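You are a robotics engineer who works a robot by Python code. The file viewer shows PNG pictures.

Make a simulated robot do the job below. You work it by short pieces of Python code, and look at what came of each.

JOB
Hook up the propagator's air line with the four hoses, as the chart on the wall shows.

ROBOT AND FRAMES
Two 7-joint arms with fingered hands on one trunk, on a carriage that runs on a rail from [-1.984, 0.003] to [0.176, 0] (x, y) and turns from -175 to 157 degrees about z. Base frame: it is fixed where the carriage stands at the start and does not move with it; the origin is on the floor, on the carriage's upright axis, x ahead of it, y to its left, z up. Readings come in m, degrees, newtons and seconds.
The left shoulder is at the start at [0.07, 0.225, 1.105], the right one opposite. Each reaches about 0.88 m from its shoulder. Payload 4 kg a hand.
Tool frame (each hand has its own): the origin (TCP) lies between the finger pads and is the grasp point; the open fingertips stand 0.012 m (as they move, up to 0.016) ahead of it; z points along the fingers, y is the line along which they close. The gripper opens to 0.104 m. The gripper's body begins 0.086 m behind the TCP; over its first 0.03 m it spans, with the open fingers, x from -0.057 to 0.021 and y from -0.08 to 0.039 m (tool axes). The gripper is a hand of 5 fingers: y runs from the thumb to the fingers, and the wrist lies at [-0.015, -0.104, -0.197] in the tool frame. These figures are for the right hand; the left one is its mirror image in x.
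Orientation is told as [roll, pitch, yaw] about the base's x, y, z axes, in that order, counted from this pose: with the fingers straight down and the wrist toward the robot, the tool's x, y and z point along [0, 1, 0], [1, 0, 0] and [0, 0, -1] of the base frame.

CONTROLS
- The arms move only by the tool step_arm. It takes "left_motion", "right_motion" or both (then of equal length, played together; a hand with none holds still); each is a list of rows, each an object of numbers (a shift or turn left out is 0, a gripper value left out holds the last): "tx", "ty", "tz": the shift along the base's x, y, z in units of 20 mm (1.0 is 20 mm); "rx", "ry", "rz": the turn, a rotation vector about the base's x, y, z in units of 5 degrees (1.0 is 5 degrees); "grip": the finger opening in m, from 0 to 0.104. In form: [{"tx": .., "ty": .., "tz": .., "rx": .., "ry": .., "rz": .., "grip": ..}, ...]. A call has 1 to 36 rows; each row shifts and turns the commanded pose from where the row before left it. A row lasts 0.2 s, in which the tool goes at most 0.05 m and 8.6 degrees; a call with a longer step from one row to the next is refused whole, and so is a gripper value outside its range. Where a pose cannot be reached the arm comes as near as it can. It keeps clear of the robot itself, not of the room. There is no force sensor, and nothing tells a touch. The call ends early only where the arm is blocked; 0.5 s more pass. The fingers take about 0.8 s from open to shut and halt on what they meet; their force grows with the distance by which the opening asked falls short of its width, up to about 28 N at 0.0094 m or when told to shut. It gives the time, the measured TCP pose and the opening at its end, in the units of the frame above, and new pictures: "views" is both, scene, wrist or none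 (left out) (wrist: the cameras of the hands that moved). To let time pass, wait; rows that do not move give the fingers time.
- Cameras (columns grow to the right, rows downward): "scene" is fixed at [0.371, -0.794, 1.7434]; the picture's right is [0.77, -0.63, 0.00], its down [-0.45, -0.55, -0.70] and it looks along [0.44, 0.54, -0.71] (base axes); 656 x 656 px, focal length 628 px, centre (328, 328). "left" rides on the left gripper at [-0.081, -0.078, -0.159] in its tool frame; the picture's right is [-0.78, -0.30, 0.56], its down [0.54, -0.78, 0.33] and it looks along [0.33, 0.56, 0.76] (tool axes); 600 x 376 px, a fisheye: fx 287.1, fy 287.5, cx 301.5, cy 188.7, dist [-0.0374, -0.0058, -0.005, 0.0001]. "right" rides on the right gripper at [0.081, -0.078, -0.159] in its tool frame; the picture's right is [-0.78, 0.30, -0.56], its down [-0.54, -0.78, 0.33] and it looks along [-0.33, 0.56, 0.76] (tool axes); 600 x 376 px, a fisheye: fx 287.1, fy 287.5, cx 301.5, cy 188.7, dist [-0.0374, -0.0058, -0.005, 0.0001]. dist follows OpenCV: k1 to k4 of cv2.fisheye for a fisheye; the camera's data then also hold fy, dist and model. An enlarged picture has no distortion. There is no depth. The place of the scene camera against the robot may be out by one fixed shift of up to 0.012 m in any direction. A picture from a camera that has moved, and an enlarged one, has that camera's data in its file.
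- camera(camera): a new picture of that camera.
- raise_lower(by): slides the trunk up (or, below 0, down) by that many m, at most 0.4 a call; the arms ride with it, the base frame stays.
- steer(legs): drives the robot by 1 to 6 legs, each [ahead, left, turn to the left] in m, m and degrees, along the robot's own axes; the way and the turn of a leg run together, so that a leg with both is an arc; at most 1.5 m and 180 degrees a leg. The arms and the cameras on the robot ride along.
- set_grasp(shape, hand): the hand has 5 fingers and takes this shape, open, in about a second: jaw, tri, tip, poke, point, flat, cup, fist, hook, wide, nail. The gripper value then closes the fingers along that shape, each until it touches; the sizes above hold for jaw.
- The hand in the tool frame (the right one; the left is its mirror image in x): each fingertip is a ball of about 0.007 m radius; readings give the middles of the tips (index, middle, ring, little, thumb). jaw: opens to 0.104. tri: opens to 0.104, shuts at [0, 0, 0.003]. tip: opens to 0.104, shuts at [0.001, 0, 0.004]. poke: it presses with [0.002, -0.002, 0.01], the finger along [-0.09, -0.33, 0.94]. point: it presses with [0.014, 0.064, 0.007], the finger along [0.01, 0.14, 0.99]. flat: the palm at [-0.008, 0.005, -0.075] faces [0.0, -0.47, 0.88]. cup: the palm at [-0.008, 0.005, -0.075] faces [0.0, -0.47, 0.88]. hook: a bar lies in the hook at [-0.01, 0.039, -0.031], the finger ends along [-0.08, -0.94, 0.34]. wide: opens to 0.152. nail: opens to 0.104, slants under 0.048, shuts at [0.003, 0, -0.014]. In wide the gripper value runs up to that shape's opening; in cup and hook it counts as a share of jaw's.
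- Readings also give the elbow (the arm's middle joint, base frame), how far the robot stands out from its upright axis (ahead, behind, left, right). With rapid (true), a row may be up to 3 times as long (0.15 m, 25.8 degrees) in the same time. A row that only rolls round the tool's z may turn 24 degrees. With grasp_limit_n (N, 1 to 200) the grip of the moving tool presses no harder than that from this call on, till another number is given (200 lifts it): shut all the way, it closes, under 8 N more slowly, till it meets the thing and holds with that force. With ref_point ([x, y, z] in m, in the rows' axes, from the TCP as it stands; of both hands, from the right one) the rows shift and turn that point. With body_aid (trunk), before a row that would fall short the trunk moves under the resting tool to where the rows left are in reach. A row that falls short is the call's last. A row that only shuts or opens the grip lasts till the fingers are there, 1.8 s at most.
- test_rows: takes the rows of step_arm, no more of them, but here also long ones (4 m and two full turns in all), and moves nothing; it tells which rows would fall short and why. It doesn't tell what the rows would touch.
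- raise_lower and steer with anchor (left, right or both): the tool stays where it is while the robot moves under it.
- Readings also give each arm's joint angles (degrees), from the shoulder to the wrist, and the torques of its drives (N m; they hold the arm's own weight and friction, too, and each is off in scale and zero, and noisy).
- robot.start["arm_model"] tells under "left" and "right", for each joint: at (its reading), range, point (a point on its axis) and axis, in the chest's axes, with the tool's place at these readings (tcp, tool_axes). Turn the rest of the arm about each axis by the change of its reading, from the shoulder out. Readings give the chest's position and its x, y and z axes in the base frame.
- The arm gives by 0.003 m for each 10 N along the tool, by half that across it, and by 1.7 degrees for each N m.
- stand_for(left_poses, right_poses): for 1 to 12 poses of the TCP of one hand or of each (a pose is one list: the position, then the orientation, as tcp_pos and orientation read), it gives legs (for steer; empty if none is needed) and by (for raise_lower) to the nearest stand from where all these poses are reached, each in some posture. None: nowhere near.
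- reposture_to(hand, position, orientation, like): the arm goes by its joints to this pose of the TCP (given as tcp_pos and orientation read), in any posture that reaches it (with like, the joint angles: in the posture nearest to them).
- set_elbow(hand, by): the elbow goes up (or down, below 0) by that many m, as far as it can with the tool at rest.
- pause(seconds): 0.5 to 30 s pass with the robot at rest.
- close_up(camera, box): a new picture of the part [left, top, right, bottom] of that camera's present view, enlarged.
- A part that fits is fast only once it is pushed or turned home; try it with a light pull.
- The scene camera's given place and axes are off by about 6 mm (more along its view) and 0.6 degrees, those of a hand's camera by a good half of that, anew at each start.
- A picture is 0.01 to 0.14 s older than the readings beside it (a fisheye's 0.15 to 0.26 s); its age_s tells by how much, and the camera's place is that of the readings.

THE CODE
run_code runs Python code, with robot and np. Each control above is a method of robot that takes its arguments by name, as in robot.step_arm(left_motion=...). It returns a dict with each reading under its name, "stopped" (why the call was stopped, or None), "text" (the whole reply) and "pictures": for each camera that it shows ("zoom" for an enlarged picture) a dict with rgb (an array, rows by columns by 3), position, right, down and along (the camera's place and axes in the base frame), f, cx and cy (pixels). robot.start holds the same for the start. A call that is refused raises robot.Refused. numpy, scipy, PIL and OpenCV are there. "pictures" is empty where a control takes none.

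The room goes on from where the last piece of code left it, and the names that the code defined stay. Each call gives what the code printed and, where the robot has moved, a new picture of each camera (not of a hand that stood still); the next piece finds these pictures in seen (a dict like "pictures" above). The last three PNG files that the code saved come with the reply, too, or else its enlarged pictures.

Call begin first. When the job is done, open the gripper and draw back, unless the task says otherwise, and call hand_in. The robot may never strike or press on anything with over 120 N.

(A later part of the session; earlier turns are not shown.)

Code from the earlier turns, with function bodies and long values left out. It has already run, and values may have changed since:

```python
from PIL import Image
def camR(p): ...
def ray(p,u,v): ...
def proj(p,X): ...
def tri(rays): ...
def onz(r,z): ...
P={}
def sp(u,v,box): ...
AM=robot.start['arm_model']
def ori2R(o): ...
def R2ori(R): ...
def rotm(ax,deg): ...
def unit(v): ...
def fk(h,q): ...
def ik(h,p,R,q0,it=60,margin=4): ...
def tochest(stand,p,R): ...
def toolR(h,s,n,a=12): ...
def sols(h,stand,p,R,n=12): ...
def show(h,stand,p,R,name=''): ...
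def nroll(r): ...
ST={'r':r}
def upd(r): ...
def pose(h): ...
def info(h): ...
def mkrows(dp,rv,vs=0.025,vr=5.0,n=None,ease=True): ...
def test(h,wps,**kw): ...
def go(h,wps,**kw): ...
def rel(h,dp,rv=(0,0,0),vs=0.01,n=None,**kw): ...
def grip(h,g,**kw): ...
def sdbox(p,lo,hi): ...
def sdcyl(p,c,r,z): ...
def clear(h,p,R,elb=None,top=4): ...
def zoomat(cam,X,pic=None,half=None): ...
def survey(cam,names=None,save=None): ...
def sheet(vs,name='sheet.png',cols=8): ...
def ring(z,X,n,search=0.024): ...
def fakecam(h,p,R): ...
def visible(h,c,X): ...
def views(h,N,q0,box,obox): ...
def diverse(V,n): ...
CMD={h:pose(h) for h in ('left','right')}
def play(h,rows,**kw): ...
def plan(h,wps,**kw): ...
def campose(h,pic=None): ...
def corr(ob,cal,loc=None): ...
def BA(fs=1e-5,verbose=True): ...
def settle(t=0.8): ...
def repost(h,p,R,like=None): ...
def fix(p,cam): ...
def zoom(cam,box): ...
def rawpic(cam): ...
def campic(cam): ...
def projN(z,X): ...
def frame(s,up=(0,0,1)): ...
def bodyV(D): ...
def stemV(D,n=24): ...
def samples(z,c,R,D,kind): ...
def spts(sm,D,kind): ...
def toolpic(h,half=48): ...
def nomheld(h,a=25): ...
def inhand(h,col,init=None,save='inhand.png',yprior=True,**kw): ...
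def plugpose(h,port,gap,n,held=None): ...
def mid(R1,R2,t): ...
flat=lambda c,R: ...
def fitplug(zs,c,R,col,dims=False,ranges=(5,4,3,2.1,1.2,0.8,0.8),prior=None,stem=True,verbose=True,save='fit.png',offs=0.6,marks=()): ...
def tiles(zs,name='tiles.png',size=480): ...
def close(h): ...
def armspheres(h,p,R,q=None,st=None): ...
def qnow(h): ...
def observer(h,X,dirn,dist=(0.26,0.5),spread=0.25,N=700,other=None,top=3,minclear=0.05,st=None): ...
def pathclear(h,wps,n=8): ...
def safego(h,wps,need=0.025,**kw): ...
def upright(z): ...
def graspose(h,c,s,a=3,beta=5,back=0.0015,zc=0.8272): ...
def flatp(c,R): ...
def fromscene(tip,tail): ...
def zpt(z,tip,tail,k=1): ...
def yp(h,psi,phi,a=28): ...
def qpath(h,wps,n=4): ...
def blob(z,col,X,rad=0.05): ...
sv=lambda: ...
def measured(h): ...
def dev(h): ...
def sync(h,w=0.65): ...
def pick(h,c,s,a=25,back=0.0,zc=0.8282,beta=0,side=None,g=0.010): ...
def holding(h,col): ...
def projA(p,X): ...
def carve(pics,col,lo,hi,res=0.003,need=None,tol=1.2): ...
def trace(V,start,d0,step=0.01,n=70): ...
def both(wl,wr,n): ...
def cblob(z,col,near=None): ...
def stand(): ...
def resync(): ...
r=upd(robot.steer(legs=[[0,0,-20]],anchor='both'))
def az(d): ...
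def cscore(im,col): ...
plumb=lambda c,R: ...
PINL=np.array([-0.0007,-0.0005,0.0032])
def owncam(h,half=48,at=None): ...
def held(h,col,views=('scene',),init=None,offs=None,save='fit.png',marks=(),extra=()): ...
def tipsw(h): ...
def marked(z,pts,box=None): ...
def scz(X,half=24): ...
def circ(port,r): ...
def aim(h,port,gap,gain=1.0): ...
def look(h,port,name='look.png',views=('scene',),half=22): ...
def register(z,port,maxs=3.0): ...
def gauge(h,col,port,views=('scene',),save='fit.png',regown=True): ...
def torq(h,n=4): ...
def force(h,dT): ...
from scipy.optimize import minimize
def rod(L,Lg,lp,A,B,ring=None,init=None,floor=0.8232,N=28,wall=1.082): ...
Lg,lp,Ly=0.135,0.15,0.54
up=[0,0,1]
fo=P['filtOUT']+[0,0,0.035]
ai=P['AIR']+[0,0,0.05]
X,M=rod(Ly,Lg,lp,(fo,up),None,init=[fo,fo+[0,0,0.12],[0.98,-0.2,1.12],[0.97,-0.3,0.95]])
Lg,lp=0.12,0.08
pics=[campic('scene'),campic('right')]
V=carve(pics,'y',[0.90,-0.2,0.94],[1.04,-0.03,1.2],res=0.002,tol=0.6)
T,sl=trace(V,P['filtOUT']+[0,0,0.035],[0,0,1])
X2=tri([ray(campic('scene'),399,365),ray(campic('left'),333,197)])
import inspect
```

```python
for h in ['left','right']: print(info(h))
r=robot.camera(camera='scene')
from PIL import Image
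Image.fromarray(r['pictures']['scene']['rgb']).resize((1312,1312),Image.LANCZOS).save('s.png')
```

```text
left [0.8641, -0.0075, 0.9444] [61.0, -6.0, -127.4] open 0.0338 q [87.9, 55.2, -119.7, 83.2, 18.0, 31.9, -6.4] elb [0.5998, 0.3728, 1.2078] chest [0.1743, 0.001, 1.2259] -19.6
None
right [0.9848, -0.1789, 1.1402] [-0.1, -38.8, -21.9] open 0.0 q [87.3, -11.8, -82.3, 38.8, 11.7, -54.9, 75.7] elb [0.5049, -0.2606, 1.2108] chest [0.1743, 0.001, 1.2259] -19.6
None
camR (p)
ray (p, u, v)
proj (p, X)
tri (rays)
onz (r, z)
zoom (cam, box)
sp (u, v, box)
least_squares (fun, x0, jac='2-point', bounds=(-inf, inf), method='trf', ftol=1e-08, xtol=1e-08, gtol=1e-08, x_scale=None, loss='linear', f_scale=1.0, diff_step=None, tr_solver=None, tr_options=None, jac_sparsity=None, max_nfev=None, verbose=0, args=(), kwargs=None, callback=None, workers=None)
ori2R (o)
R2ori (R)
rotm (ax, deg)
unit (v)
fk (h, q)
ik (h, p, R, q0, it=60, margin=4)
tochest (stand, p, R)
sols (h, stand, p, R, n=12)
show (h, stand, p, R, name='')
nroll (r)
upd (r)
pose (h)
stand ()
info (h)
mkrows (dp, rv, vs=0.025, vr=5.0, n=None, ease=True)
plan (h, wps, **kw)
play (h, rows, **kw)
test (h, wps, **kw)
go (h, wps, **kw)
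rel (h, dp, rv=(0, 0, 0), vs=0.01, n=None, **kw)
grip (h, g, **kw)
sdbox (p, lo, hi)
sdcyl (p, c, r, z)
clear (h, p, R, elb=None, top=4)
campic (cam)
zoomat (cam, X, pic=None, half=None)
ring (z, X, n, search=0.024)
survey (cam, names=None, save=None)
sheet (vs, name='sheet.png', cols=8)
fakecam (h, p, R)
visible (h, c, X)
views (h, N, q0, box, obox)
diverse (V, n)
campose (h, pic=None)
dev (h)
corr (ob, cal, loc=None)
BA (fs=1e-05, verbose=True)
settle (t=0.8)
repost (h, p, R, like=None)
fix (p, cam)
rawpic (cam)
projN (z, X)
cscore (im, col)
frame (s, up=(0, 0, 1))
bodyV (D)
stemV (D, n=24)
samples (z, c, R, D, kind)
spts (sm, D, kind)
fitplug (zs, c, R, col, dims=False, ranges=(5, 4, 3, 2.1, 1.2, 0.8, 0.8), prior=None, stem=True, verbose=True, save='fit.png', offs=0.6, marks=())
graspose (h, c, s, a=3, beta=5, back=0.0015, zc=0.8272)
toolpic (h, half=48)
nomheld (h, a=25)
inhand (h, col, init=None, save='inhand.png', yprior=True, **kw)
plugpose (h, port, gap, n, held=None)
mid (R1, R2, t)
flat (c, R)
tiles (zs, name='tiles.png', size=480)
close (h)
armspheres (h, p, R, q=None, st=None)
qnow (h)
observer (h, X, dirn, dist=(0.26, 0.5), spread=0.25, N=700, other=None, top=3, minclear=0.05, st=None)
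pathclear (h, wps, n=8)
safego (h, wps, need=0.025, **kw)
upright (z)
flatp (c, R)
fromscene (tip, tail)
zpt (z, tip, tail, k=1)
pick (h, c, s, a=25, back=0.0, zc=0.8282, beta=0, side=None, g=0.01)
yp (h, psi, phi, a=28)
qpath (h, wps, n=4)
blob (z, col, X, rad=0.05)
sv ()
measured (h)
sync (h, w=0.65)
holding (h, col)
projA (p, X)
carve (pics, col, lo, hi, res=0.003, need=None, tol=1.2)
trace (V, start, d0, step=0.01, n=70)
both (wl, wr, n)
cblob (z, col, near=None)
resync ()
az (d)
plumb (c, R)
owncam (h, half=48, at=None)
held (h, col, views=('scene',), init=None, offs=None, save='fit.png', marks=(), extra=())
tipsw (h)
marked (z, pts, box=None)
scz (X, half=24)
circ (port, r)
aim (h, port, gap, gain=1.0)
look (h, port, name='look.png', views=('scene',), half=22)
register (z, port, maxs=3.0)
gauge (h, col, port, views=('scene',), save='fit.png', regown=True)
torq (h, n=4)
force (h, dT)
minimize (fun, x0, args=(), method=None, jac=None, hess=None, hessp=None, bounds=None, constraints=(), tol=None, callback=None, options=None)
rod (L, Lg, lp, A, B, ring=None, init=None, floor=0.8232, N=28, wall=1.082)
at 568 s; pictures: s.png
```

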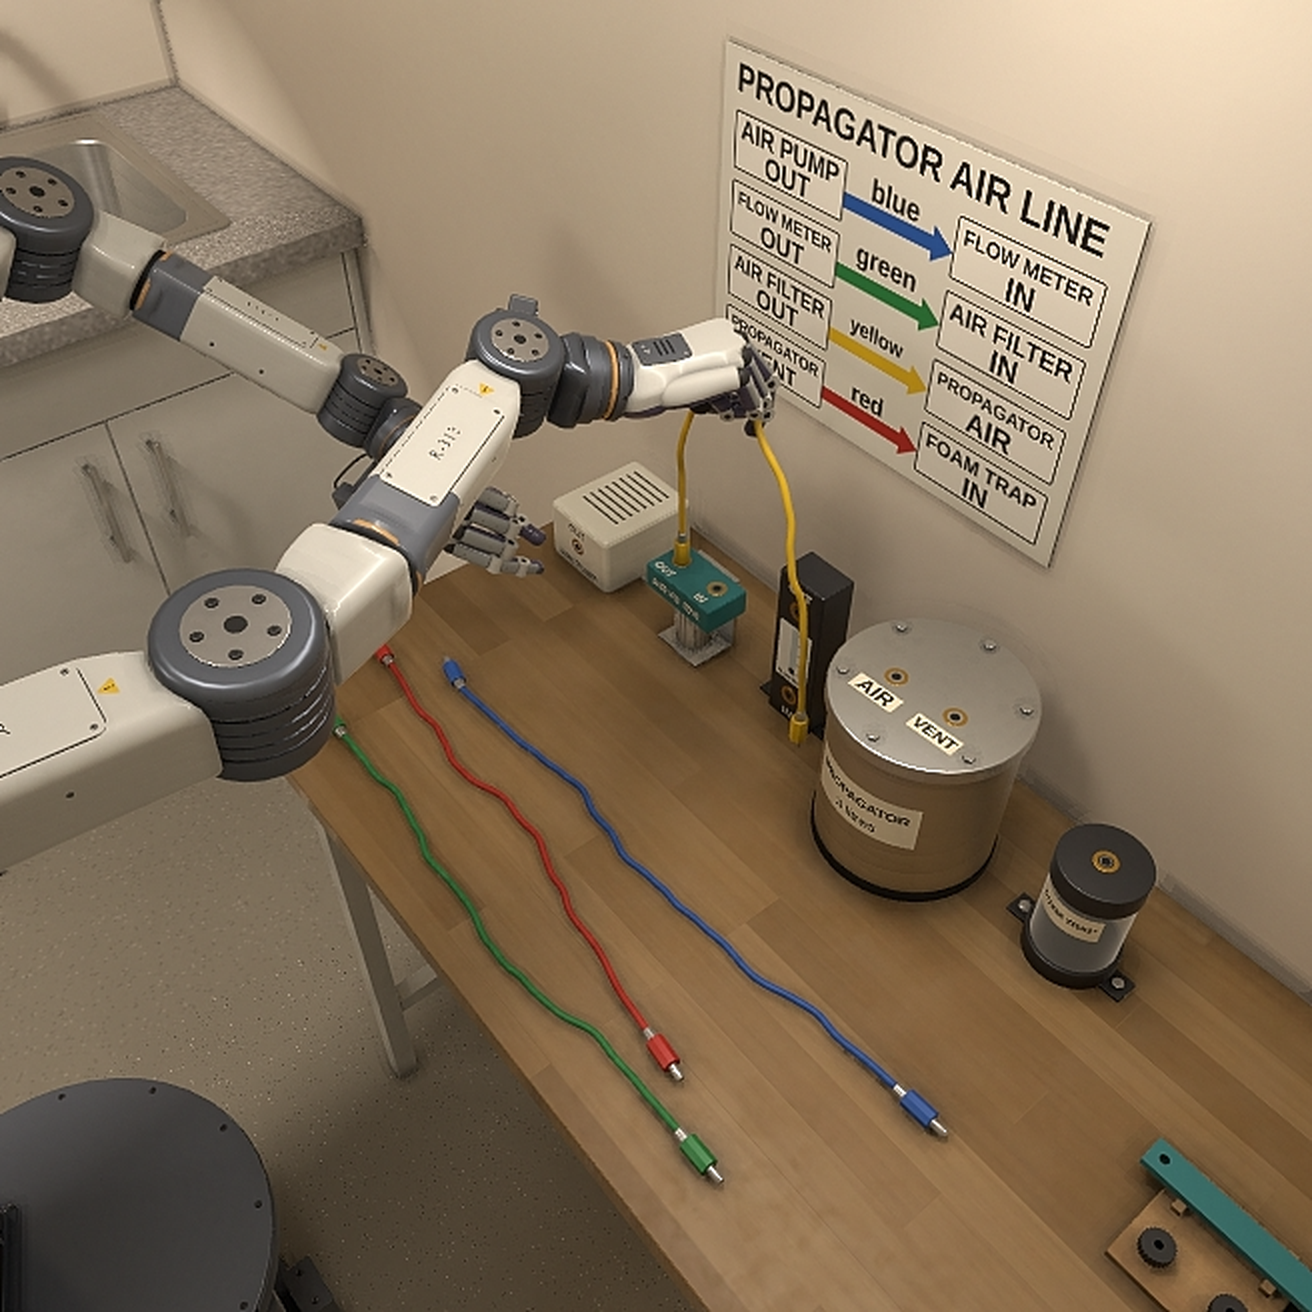

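```python
print(ST['r']['right_fingertips'])
RING=np.array([0,0,-0.027])
def ringpose(X,R): return np.array(X,float)-R@RING,R
Rh2=rotm([0,0,1],-28)@toolR('right',[0,1,0],[0.8,0,-1],0)
wps=[ringpose((0.925,-0.165,1.165),Rh2),ringpose((0.905,-0.235,1.19),Rh2)]
safego('right',wps,vs=0.008,vr=2); settle(1.5)
r=robot.camera(camera='scene')
Image.fromarray(r['pictures']['scene']['rgb']).resize((1312,1312),Image.LANCZOS).save('s.png')
```

```text
[[0.0078, 0.0016, 0.0023], [-0.0098, -0.0073, -0.003], [-0.0252, -0.0042, -0.0643], [-0.0379, -0.0051, -0.0709], [0.0, 0.0086, -0.003]]
path ((0.08, 'pip1', 'wall'), 0.154, 0.0001) reach
at 573 s; pictures: scene, right, s.png
```

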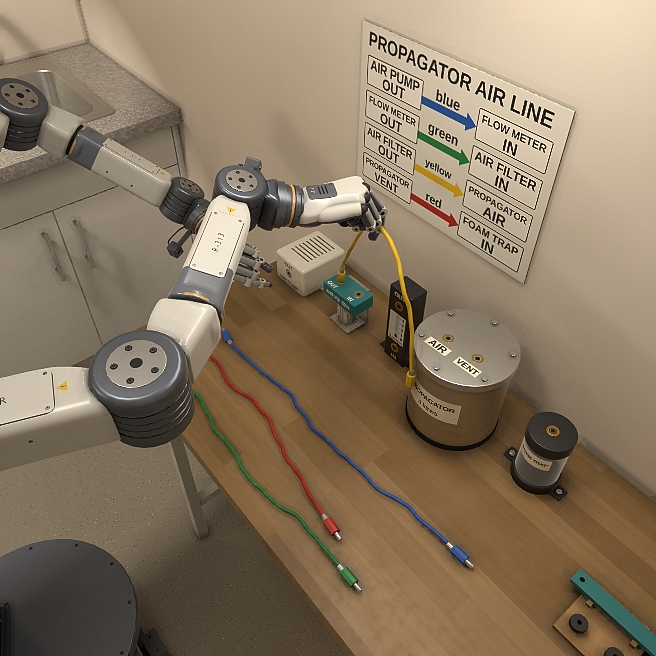

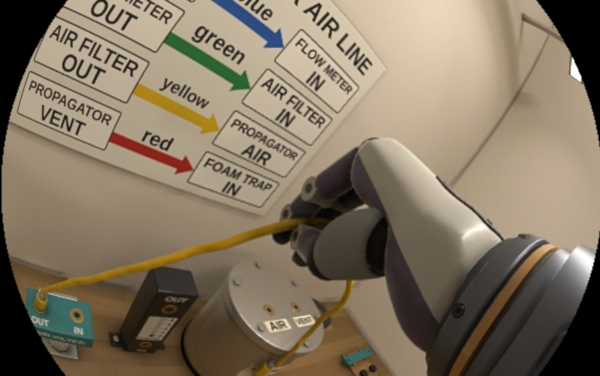

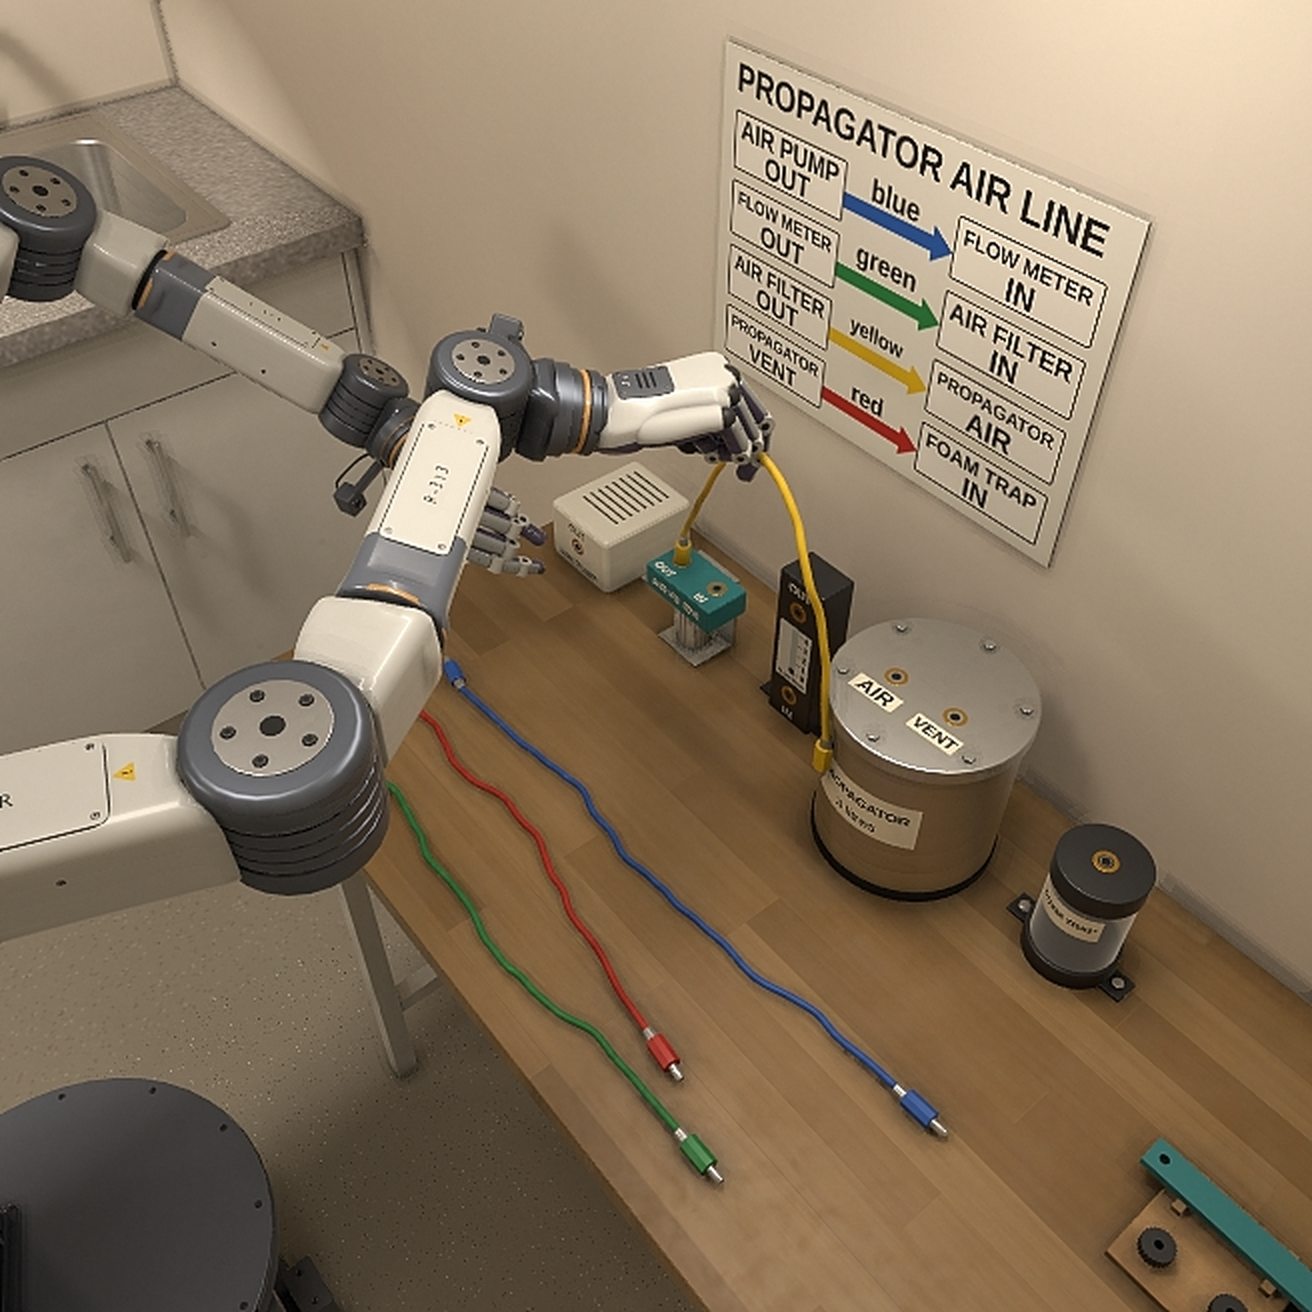

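```python
pics=[campic('scene'),campic('right'),campic('left')]
Image.fromarray(pics[2]['rgb']).resize((1200,752),Image.LANCZOS).save('l.png')
V=carve(pics,'y',(0.88,-0.25,0.94),(1.02,-0.05,1.21),res=0.002,need=3,tol=1.0); print(len(V))
for z in np.arange(0.95,1.2,0.02):
    m=np.abs(V[:,2]-z)<0.003
    if m.any(): print(round(z,2),np.round(V[m].mean(0),4),np.round(V[m].std(0),4),m.sum())
V2=carve(pics[:2],'y',(0.88,-0.25,0.94),(1.02,-0.05,1.21),res=0.002,need=2,tol=1.0); print(len(V2))
for z in np.arange(0.95,1.2,0.02):
    m=np.abs(V2[:,2]-z)<0.003
    if m.any(): print(round(z,2),np.round(V2[m].mean(0),4),np.round(V2[m].std(0),4),m.sum())
```

```text
0
982
1.01 [ 1.0155 -0.2113  1.0101] [0.0019 0.0025 0.0016] 37
1.03 [ 1.0064 -0.2171  1.0301] [0.002  0.0028 0.0016] 40
1.05 [ 0.9905 -0.2088  1.0501] [0.0148 0.0296 0.0016] 52
1.07 [ 0.9866 -0.224   1.0699] [0.0058 0.0118 0.0016] 36
1.09 [ 0.9722 -0.2217  1.0902] [0.0104 0.0201 0.0016] 47
1.11 [ 0.9599 -0.2218  1.1101] [0.0102 0.0212 0.0016] 46
1.13 [ 0.9537 -0.2345  1.1299] [0.0016 0.0026 0.0016] 30
1.15 [ 0.9404 -0.2329  1.1497] [0.0013 0.0016 0.0015] 14
at 576 s; pictures: l.png
```

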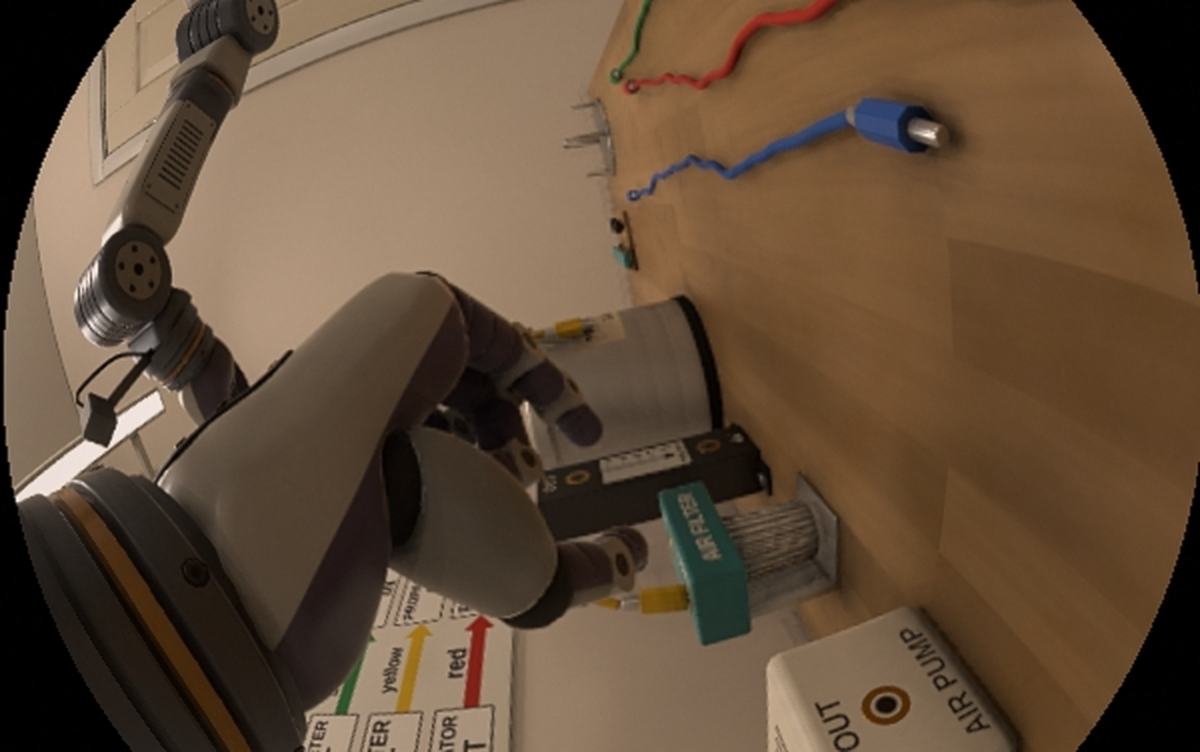

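```python
def chk(h,p,R,q0=None,st=None,other=None,name=''):
    st=st or stand(); o='left' if h=='right' else 'right'; oc,orr=other or armspheres(o,*CMD[o],qnow(o))
    q,e=ik(h,*tochest(st,p,R),qnow(h) if q0 is None else q0,it=80,margin=3)
    sc,sr=armspheres(h,p,R,q,st); dd=(np.linalg.norm(sc[:,None]-oc[None],axis=-1)-sr[:,None]-orr[None]).min()
    el=fk(h,q)[2][3]@rotm([0,0,1],st[1]).T+[st[0],0,st[2]]
    print(name,np.round(p,3),'q',np.round(q),'e %.4f'%e,'other %.3f'%dd,clear(h,p,R,el)[:2]); return q
A_=np.array([0.992,-0.079,0.96]); B_=np.array([0.905,-0.235,1.19]); d=unit(B_-A_)
for t in (0.45,0.6,0.7):
    for a_ in (-45,-30,-15):
        R=toolR('left',-d,az(a_),0); chk('left',*ringpose(A_+(B_-A_)*t,R),name=f'{t} {a_}')
```

```text
0.45 -45 [ 0.974 -0.166  1.06 ] q [  93.   30. -109.   60.  -24.   26.    0.] e 0.0000 other 0.059 [(0.076, 'pip1', 'flow'), (0.095, 'thb2', 'wall')]
0.45 -30 [ 0.976 -0.163  1.063] q [  95.   30. -117.   70.   -4.    5.  -16.] e 0.0001 other 0.054 [(0.068, 'pip1', 'flow'), (0.095, 'pip4', 'flow')]
0.45 -15 [ 0.978 -0.158  1.067] q [  84.   33. -100.   75.    7.  -12.  -40.] e 0.0000 other 0.060 [(0.061, 'pip1', 'flow'), (0.091, 'pip4', 'flow')]
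0.6 -45 [ 0.961 -0.19   1.094] q [  98.   28. -113.   63.  -25.   24.    6.] e 0.0000 other 0.018 [(0.088, 'pip1', 'flow'), (0.108, 'thb2', 'wall')]
0.6 -30 [ 0.963 -0.186  1.098] q [ 102.   27. -122.   72.   -0.    3.  -13.] e 0.0001 other 0.010 [(0.082, 'pip1', 'flow'), (0.114, 'thb2', 'wall')]
0.6 -15 [ 0.965 -0.182  1.101] q [  90.   31. -104.   78.   12.  -16.  -40.] e 0.0000 other 0.019 [(0.076, 'pip1', 'flow'), (0.112, 'kn1', 'flow')]
0.7 -45 [ 0.952 -0.205  1.117] q [ 101.   26. -115.   64.  -25.   23.   10.] e 0.0000 other -0.008 [(0.105, 'pip1', 'flow'), (0.117, 'thb2', 'wall')]
0.7 -30 [ 0.955 -0.202  1.121] q [ 106.   25. -125.   73.    3.    2.  -11.] e 0.0001 other -0.019 [(0.1, 'pip1', 'flow'), (0.122, 'thb2', 'wall')]
0.7 -15 [ 0.956 -0.197  1.124] q [  94.   29. -106.   79.   16.  -18.  -41.] e 0.0000 other -0.007 [(0.095, 'pip1', 'flow'), (0.125, 'kn1', 'flow')]
at 576 s; pictures: none, as the robot has not moved
```

```python
upd(robot.set_grasp(shape='tri',hand='left')); grip('left',0.05)
RL=toolR('left',-d,az(-45),0); pL,_=ringpose(A_+(B_-A_)*0.5,RL)
wps=[(pL-RL[:,2]*0.075,RL)]
qpath('left',wps)
safego('left',wps,vs=0.015,vr=4); settle(0.8); sync('left')
pics=[campic('scene'),campic('right'),campic('left')]
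V=carve(pics,'y',(0.88,-0.25,0.94),(1.02,-0.05,1.21),res=0.002,need=3,tol=1.2); print(len(V))
for z in np.arange(0.95,1.2,0.02):
    m=np.abs(V[:,2]-z)<0.003
    if m.any(): print(round(z,2),np.round(V[m].mean(0),4),np.round(V[m].std(0),4),m.sum())
```

```text
q [ 101.   41. -116.   83.  -32.   17.   11.] e 0.0000
path ((0.091, 'tcp', 'filt'), 0.053, 0.0) reach
left sync [2.3 0.9 2.6] [-0.13  0.1   0.12]
547
1.01 [ 1.0122 -0.2157  1.0095] [0.0015 0.0033 0.0016] 13
1.03 [ 1.0024 -0.2211  1.0307] [0.0013 0.003  0.0016] 9
1.05 [ 0.9766 -0.1862  1.0501] [0.0179 0.041  0.0016] 37
1.07 [ 0.982  -0.2238  1.0705] [0.0083 0.0198 0.0016] 13
1.09 [ 0.9592 -0.2014  1.0902] [0.0136 0.0326 0.0016] 32
1.11 [ 0.9518 -0.2102  1.11  ] [0.0113 0.0276 0.0016] 52
at 583 s; pictures: scene, left
```

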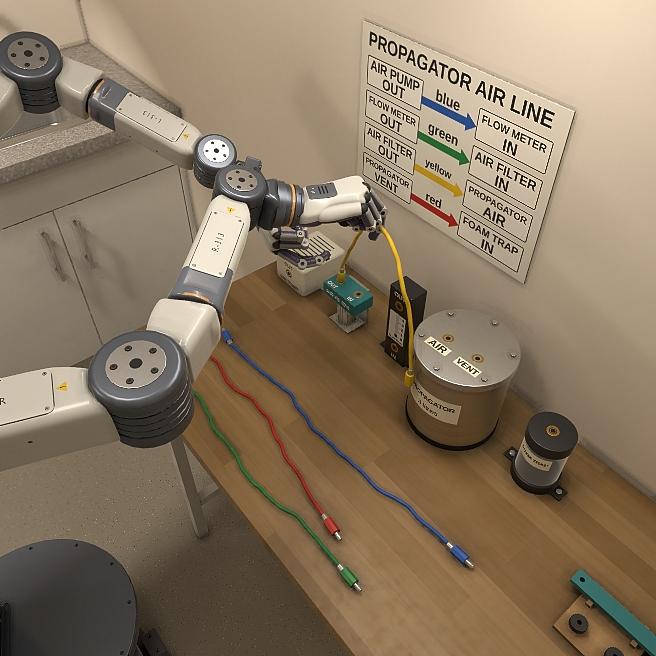

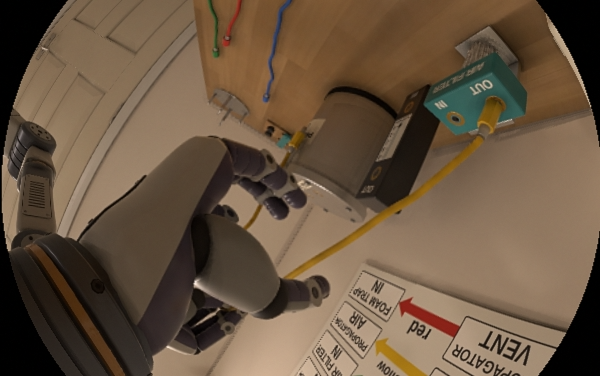

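```python
V=carve([pics[0],pics[2]],'y',(0.88,-0.25,0.94),(1.02,-0.05,1.21),res=0.002,need=2,tol=1.0)
V3=carve(pics,'y',(0.88,-0.25,0.94),(1.02,-0.05,1.21),res=0.002,need=3,tol=1.5)
for VV in (V,V3):
    w=VV-A_; t=w@d; pr=np.linalg.norm(w-t[:,None]*d,axis=1)
    for tt in np.arange(0.0,0.27,0.02):
        m=(np.abs(t-tt)<0.004)&(pr<0.04)
        if m.any(): print(round(tt,2),np.round(VV[m].mean(0),4),np.round(VV[m].std(0),4),m.sum())
    print()
```

```text
0.1 [ 0.964 -0.136  1.038] [0. 0. 0.] 1
0.12 [ 0.958  -0.146   1.0534] [0.0015 0.0015 0.0014] 7
0.16 [ 0.947  -0.167   1.0863] [0.001  0.001  0.0021] 6
0.18 [ 0.9418 -0.1767  1.1029] [0.0011 0.0013 0.0021] 9

0.1 [ 0.9631 -0.1357  1.0379] [0.0012 0.0018 0.0016] 14
0.12 [ 0.9575 -0.1462  1.0534] [0.0017 0.0018 0.0021] 34
0.14 [ 0.9531 -0.1563  1.0714] [0.001  0.0013 0.0026] 7
0.16 [ 0.9466 -0.1663  1.0859] [0.0016 0.0019 0.002 ] 31
0.18 [ 0.942  -0.177   1.1027] [0.002  0.002  0.0022] 43
0.2 [ 0.939 -0.188  1.115] [0.001 0.    0.001] 2
at 583 s; pictures: none, as the robot has not moved
```

```python
X=np.array([0.951,-0.159,1.075]); pL=X-RL@np.array([-0.001,0,-0.021])
safego('left',[(pL,RL)],vs=0.01); settle(0.6); z1=toolpic('left',70)
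play('left',[{'grip':0.03},{},{'grip':0.015},{},{},{'grip':0.0},{},{}]); settle(0.8); z2=toolpic('left',70)
print(ST['r']['left_fingertips'],ST['r']['left_opening'])
tiles([z1,z2,scz(X,50)],size=560)
```

```text
path ((0.066, 'tcp', 'flow'), 0.044, 0.0) reach
[[-0.0096, 0.0012, 0.0043], [0.0098, 0.0018, 0.0017], [0.0247, -0.0037, -0.0649], [0.0367, -0.006, -0.0704], [-0.0007, 0.0011, 0.001]] 0.0001
at 591 s; pictures: scene, left, tiles.png
```

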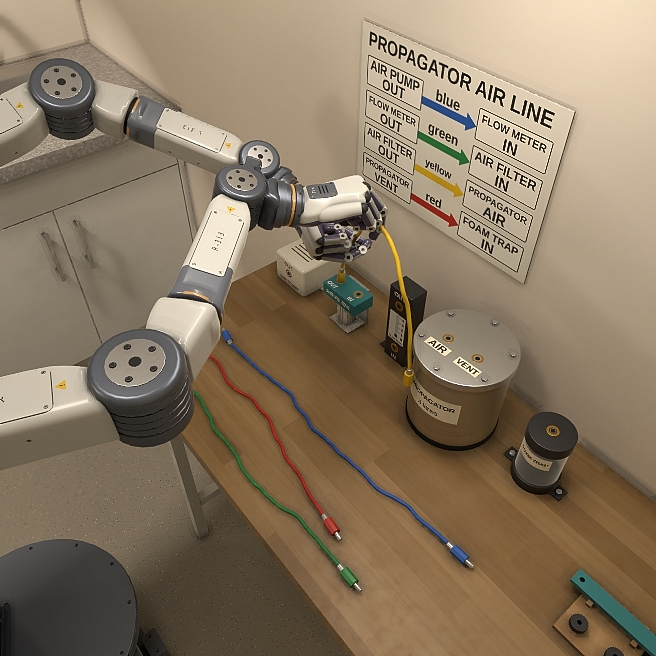

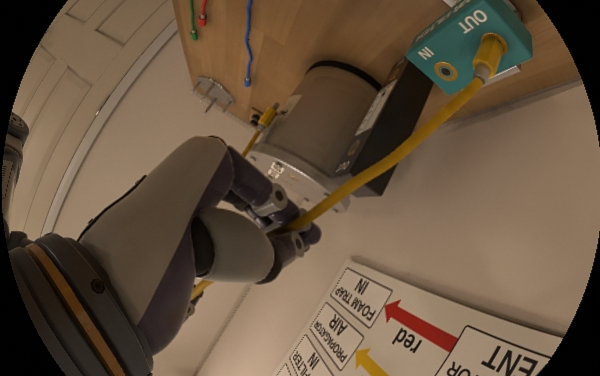

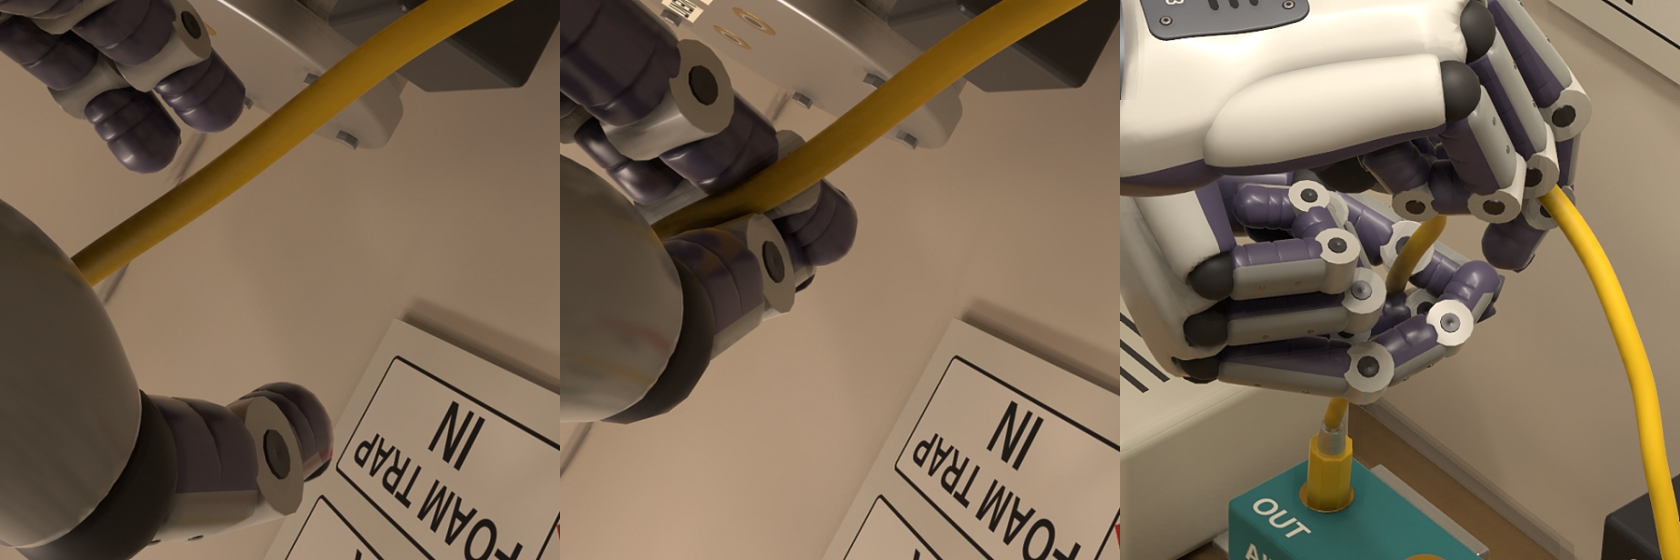

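```python
hz=unit([-0.45,-0.89,0])
def ringR(h,hz,el,n,sign=-1): return toolR(h,sign*(hz*np.cos(np.radians(el))+np.array([0,0,np.sin(np.radians(el))])),n,0)
Rr2=ringR('right',hz,-35,rotm([0,0,1],-30)@np.array([0.9,0,-0.7]))
pr2,_=ringpose((0.872,-0.315,1.14),Rr2); qr=chk('right',pr2,Rr2,name='R')
oth=armspheres('right',pr2,Rr2,qr)
for el in (20,35):
  for a_,dn in ((-45,0),(-45,-0.3),(-30,-0.3),(-55,0),(-45,-0.6)):
    R=ringR('left',hz,el,az(a_)+[0,0,dn]); chk('left',*ringpose((0.93,-0.185,1.18),R),other=oth,name=f'{el} {a_} {dn}')
```

```text
R [ 0.896 -0.318  1.129] q [ 62.  16. -65.  80. -30. -66. 116.] e 0.0000 other 0.098 [(0.123, 'thb2', 'prop'), (0.132, 'pip4', 'prop')]
20 -45 0 [ 0.953 -0.198  1.177] q [ 116.   18. -125.   70.  -81.   30.   57.] e 0.0003 other 0.034 [(0.128, 'thb2', 'wall'), (0.144, 'pip1', 'flow')]
20 -45 -0.3 [ 0.951 -0.199  1.17 ] q [ 109.   16. -109.   54.  -66.   54.   33.] e 0.0001 other 0.050 [(0.121, 'thb2', 'wall'), (0.139, 'thb', 'wall')]
20 -30 -0.3 [ 0.952 -0.199  1.173] q [ 111.   18. -113.   61.  -70.   46.   39.] e 0.0001 other 0.044 [(0.123, 'thb2', 'wall'), (0.145, 'thb', 'wall')]
20 -55 0 [ 0.953 -0.198  1.175] q [ 114.   19. -120.   67.  -76.   36.   49.] e 0.0002 other 0.037 [(0.126, 'thb2', 'wall'), (0.146, 'pip1', 'flow')]
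20 -45 -0.6 [ 0.947 -0.2    1.165] q [ 105.    6. -104.   30.  -58.   74.   18.] e 0.0001 other 0.065 [(0.115, 'thb2', 'wall'), (0.118, 'cam', 'wall')]
35 -45 0 [ 0.952 -0.2    1.176] q [ 115.   21. -125.   68.  -52.   25.   38.] e 0.0001 other 0.044 [(0.123, 'thb2', 'wall'), (0.145, 'thb', 'wall')]
35 -45 -0.3 [ 0.949 -0.202  1.171] q [ 106.   20. -108.   53.  -50.   50.   25.] e 0.0000 other 0.060 [(0.117, 'thb2', 'wall'), (0.131, 'thb', 'wall')]
35 -30 -0.3 [ 0.951 -0.2    1.174] q [ 111.   22. -116.   63.  -53.   35.   34.] e 0.0001 other 0.049 [(0.12, 'thb2', 'wall'), (0.14, 'thb', 'wall')]
35 -55 0 [ 0.951 -0.201  1.174] q [ 110.   22. -114.   61.  -53.   38.   32.] e 0.0001 other 0.051 [(0.12, 'thb2', 'wall'), (0.138, 'thb', 'wall')]
35 -45 -0.6 [ 0.946 -0.203  1.167] q [ 103.   11. -103.   32.  -45.   70.   15.] e 0.0001 other 0.070 [(0.107, 'cam', 'wall'), (0.112, 'thb2', 'wall')]
at 591 s; pictures: none, as the robot has not moved
```

```python
Rr2=ringR('right',hz,-22,rotm([0,0,1],-30)@np.array([0.9,0,-0.8])); pr2,_=ringpose((0.872,-0.312,1.15),Rr2)
RL2=ringR('left',hz,35,az(-45)+[0,0,-0.3]); pL2,_=ringpose((0.93,-0.187,1.178),RL2)
prm=(CMD['right'][0]+pr2)/2+[0,0,0.012]
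ok=both([((CMD['left'][0]+pL2)/2,mid(CMD['left'][1],RL2,0.5)),(pL2,RL2)],[(prm,mid(CMD['right'][1],Rr2,0.5)),(pr2,Rr2)],[10,10]); settle(1.0)
info('left'); info('right')
tiles([scz((0.92,-0.25,1.1),110)],size=1000)
```

```text
left [0.9447, -0.2085, 1.1706] [59.5, 48.4, -154.8] open 0.0001 q [113.9, 15.0, -127.0, 52.1, -27.2, 44.7, 17.0] elb [0.629, 0.1536, 1.3498] chest [0.1755, 0.0009, 1.2291] -19.6
right [0.8938, -0.3115, 1.1343] [32.4, -46.3, -51.1] open 0.0 q [77.9, 20.6, -82.3, 82.5, -9.0, -67.2, 109.1] elb [0.4298, -0.4358, 1.1646] chest [0.1755, 0.0009, 1.2291] -19.6
at 597 s; pictures: scene, right, left, tiles.png
```

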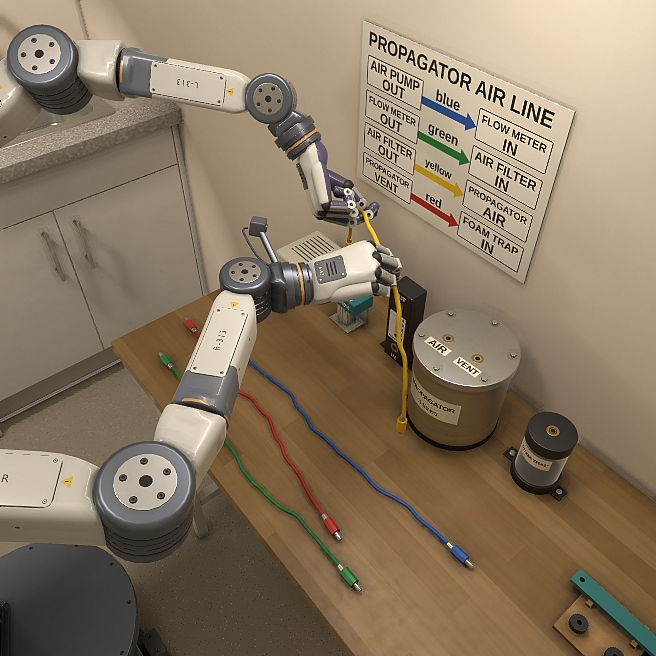

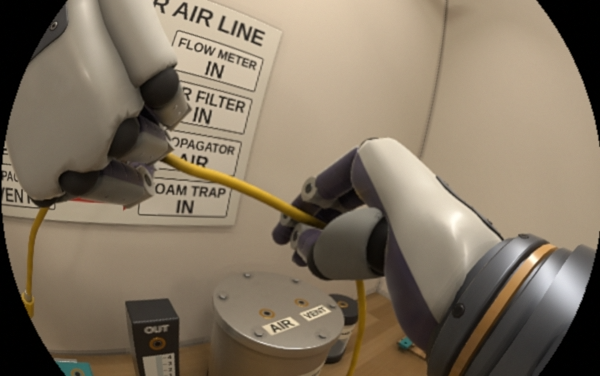

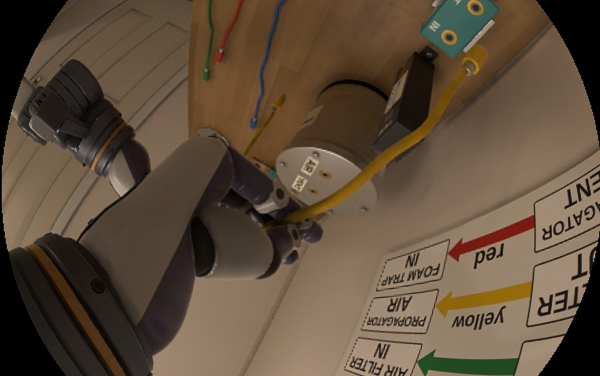

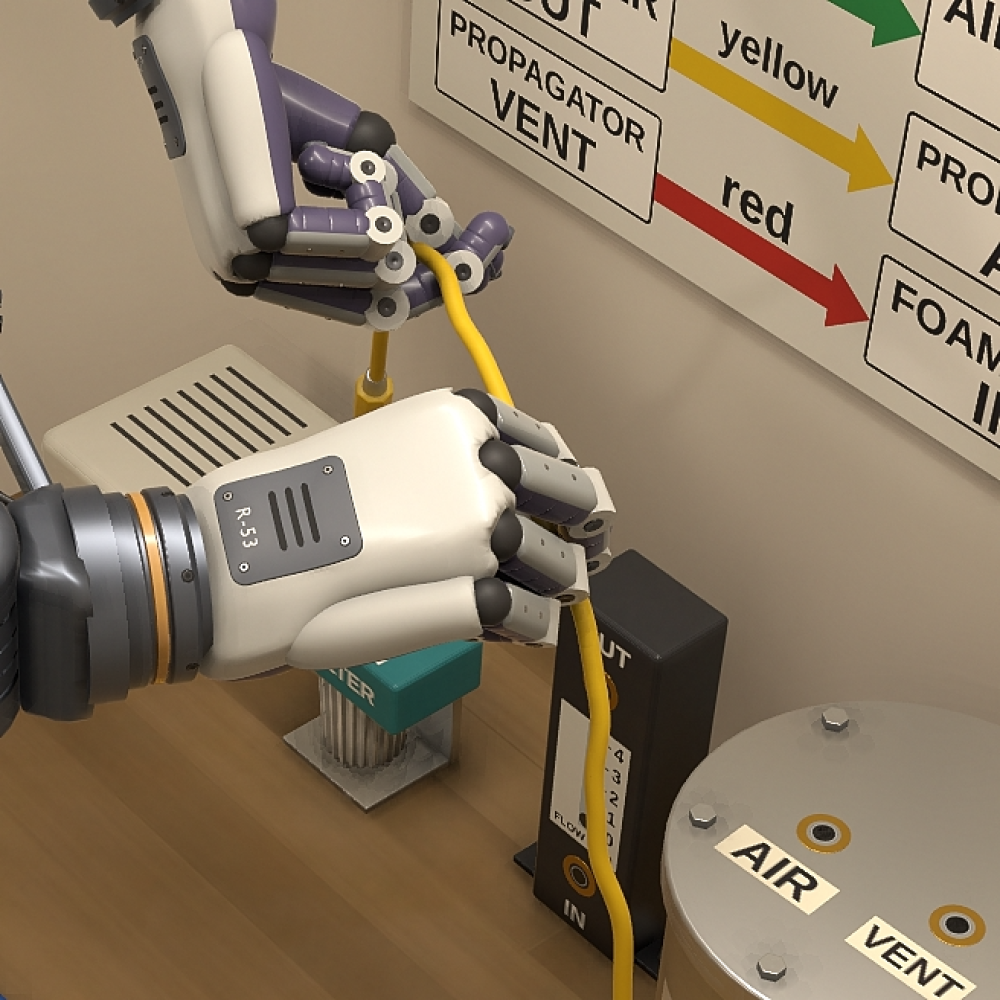

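```python
import time
def vpose(h,c,psi,a=33,up=0.002):
    R=toolR(h,[0,0,-1],az(psi),a); pin=PINL*np.array([1 if h=='left' else -1,1,1])
    return np.array(c,float)+[0,0,up]-R@pin,R
likeR=np.array([70,40,-65,105,50,-80,50.])
for hd in (0,-8):
  st=(0.175,hd,1.23)
  Rl=ringR('left',unit([-0.2,-1,0]),20,az(-35)+[0,0,-0.3]); pl,_=ringpose((0.97,-0.17,1.15),Rl)
  ql=chk('left',pl,Rl,st=st,other=(np.zeros((1,3)),np.zeros(1)),name=f'L {hd}'); oth=armspheres('left',pl,Rl,ql,st)
  for port in ('filtOUT','AIR'):
    for psi in (-37,-20,0):
        p,R=vpose('right',P[port]+[0,0,0.0125],psi)
        for mg,q in sols('right',st,p,R,n=10)[:2]: chk('right',p,R,q0=q,st=st,other=oth,name=f'  {port} {psi} mg{mg:.0f}')
print(AM['right']['range'])
```

```text
L 0 [ 0.993 -0.179  1.139] q [ 97. -19. -95.  19. -78.  55.  31.] e 0.0772 other 1.209 [(0.081, 'thb2', 'wall'), (0.104, 'thb', 'wall')]
  filtOUT -37 mg34 [ 0.99  -0.077  0.929] q [ 66.  10. -76.  54.   8. -40.   0.] e 0.0000 other 0.103 [(0.017, 'thb2', 'filt'), (0.026, 'pip1', 'filt')]
  filtOUT -37 mg28 [ 0.99  -0.077  0.929] q [ 73.  11. -93.  54.  13. -39.  12.] e 0.0000 other 0.103 [(0.017, 'thb2', 'filt'), (0.026, 'pip1', 'filt')]
  filtOUT -20 mg36 [ 0.99  -0.077  0.929] q [ 57.  13. -56.  57.  28. -29. -44.] e 0.0000 other 0.080 [(0.016, 'thb2', 'filt'), (0.022, 'pip1', 'filt')]
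  filtOUT -20 mg22 [ 0.99  -0.077  0.929] q [ 48.   4. -31.  57.  23. -35. -66.] e 0.0000 other 0.080 [(0.016, 'thb2', 'filt'), (0.022, 'pip1', 'filt')]
  filtOUT 0 mg43 [ 0.989 -0.078  0.929] q [ 70.  20. -83.  50. -67.  18.  70.] e 0.0000 other 0.064 [(0.016, 'thb2', 'filt'), (0.017, 'pip1', 'filt')]
  filtOUT 0 mg41 [ 0.989 -0.078  0.929] q [  61.   17.  -60.   50.   89.  -27. -105.] e 0.0000 other 0.064 [(0.016, 'thb2', 'filt'), (0.017, 'pip1', 'filt')]
  AIR -37 mg67 [ 0.968 -0.375  1.017] q [ 60.  44. -54.  71.  43. -34. -43.] e 0.0000 other 0.102 [(0.011, 'pip1', 'prop'), (0.014, 'thb2', 'prop')]
  AIR -37 mg45 [ 0.968 -0.375  1.017] q [ 45.  24. -10.  71.  31. -50. -73.] e 0.0000 other 0.102 [(0.011, 'pip1', 'prop'), (0.014, 'thb2', 'prop')]
  AIR -20 mg62 [ 0.967 -0.376  1.017] q [ 67.  49. -65.  64.  93. -27. -90.] e 0.0000 other 0.119 [(0.011, 'pip1', 'prop'), (0.014, 'thb2', 'prop')]
  AIR -20 mg49 [ 0.967 -0.376  1.017] q [  48.   29.  -10.   64.   59.  -53. -100.] e 0.0000 other 0.119 [(0.011, 'pip1', 'prop'), (0.014, 'thb2', 'prop')]
  AIR 0 mg41 [ 0.967 -0.376  1.017] q [  59.   33.  -19.   44.   88.  -64. -131.] e 0.0000 other 0.133 [(0.011, 'pip1', 'prop'), (0.014, 'thb2', 'prop')]
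  AIR 0 mg39 [ 0.967 -0.376  1.017] q [  58.   29.   -8.   44. -102.   68.   49.] e 0.0000 other 0.133 [(0.011, 'pip1', 'prop'), (0.014, 'thb2', 'prop')]
L -8 [ 0.993 -0.179  1.139] q [ 97. -17. -90.   6. -79.  61.  24.] e 0.0703 other 1.213 [(0.081, 'thb2', 'wall'), (0.104, 'thb', 'wall')]
  filtOUT -37 mg17 [ 0.99  -0.077  0.929] q [ 72.  -5. -89.  37.  16. -31.   3.] e 0.0000 other 0.103 [(0.017, 'thb2', 'filt'), (0.026, 'pip1', 'filt')]
  filtOUT -37 mg15 [ 0.99  -0.077  0.929] q [ 64.  -7. -64.  37.   4. -33. -13.] e 0.0000 other 0.103 [(0.017, 'thb2', 'filt'), (0.026, 'pip1', 'filt')]
  filtOUT -20 mg24 [ 0.99  -0.077  0.929] q [  62.    0.  -62.   42. -143.   23.  127.] e 0.0002 other 0.080 [(0.016, 'thb2', 'filt'), (0.022, 'pip1', 'filt')]
  filtOUT -20 mg22 [ 0.99  -0.077  0.929] q [ 62.  -0. -60.  42.  36. -23. -53.] e 0.0000 other 0.080 [(0.016, 'thb2', 'filt'), (0.022, 'pip1', 'filt')]
  filtOUT 0 mg25 [ 0.989 -0.078  0.929] q [  76.    3. -102.   31.  -23.   21.   39.] e 0.0000 other 0.064 [(0.016, 'thb2', 'filt'), (0.017, 'pip1', 'filt')]
  filtOUT 0 mg21 [ 0.989 -0.078  0.929] q [  63.   -1.  -46.   31.   87.  -34. -123.] e 0.0001 other 0.064 [(0.016, 'thb2', 'filt'), (0.017, 'pip1', 'filt')]
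  AIR -37 mg53 [ 0.968 -0.375  1.017] q [ 65.  30. -56.  61.  45. -34. -51.] e 0.0000 other 0.102 [(0.011, 'pip1', 'prop'), (0.014, 'thb2', 'prop')]
  AIR -37 mg32 [ 0.968 -0.375  1.017] q [ 52.  13. -14.  61.  29. -47. -78.] e 0.0000 other 0.102 [(0.011, 'pip1', 'prop'), (0.014, 'thb2', 'prop')]
  AIR -20 mg51 [ 0.967 -0.376  1.017] q [ 70.  34. -63.  53.  94. -31. -98.] e 0.0000 other 0.119 [(0.011, 'pip1', 'prop'), (0.014, 'thb2', 'prop')]
  AIR -20 mg37 [ 0.967 -0.376  1.017] q [  56.   18.  -14.   53.   58.  -51. -106.] e 0.0000 other 0.119 [(0.011, 'pip1', 'prop'), (0.014, 'thb2', 'prop')]
  AIR 0 mg23 [ 0.967 -0.376  1.017] q [  71.   21.  -33.   25.   97.  -61. -140.] e 0.0002 other 0.133 [(0.011, 'pip1', 'prop'), (0.014, 'thb2', 'prop')]
  AIR 0 mg23 [ 0.967 -0.376  1.017] q [ 78.  26. -71.  25. -45.  54.  35.] e 0.0001 other 0.133 [(0.011, 'pip1', 'prop'), (0.014, 'thb2', 'prop')]
[[-66.0, 170.0], [-23.0, 147.0], [-147.0, 147.0], [2.0, 144.0], [-164.0, 164.0], [-115.0, 115.0], [-172.0, 172.0]]
at 597 s; pictures: none, as the robot has not moved
```

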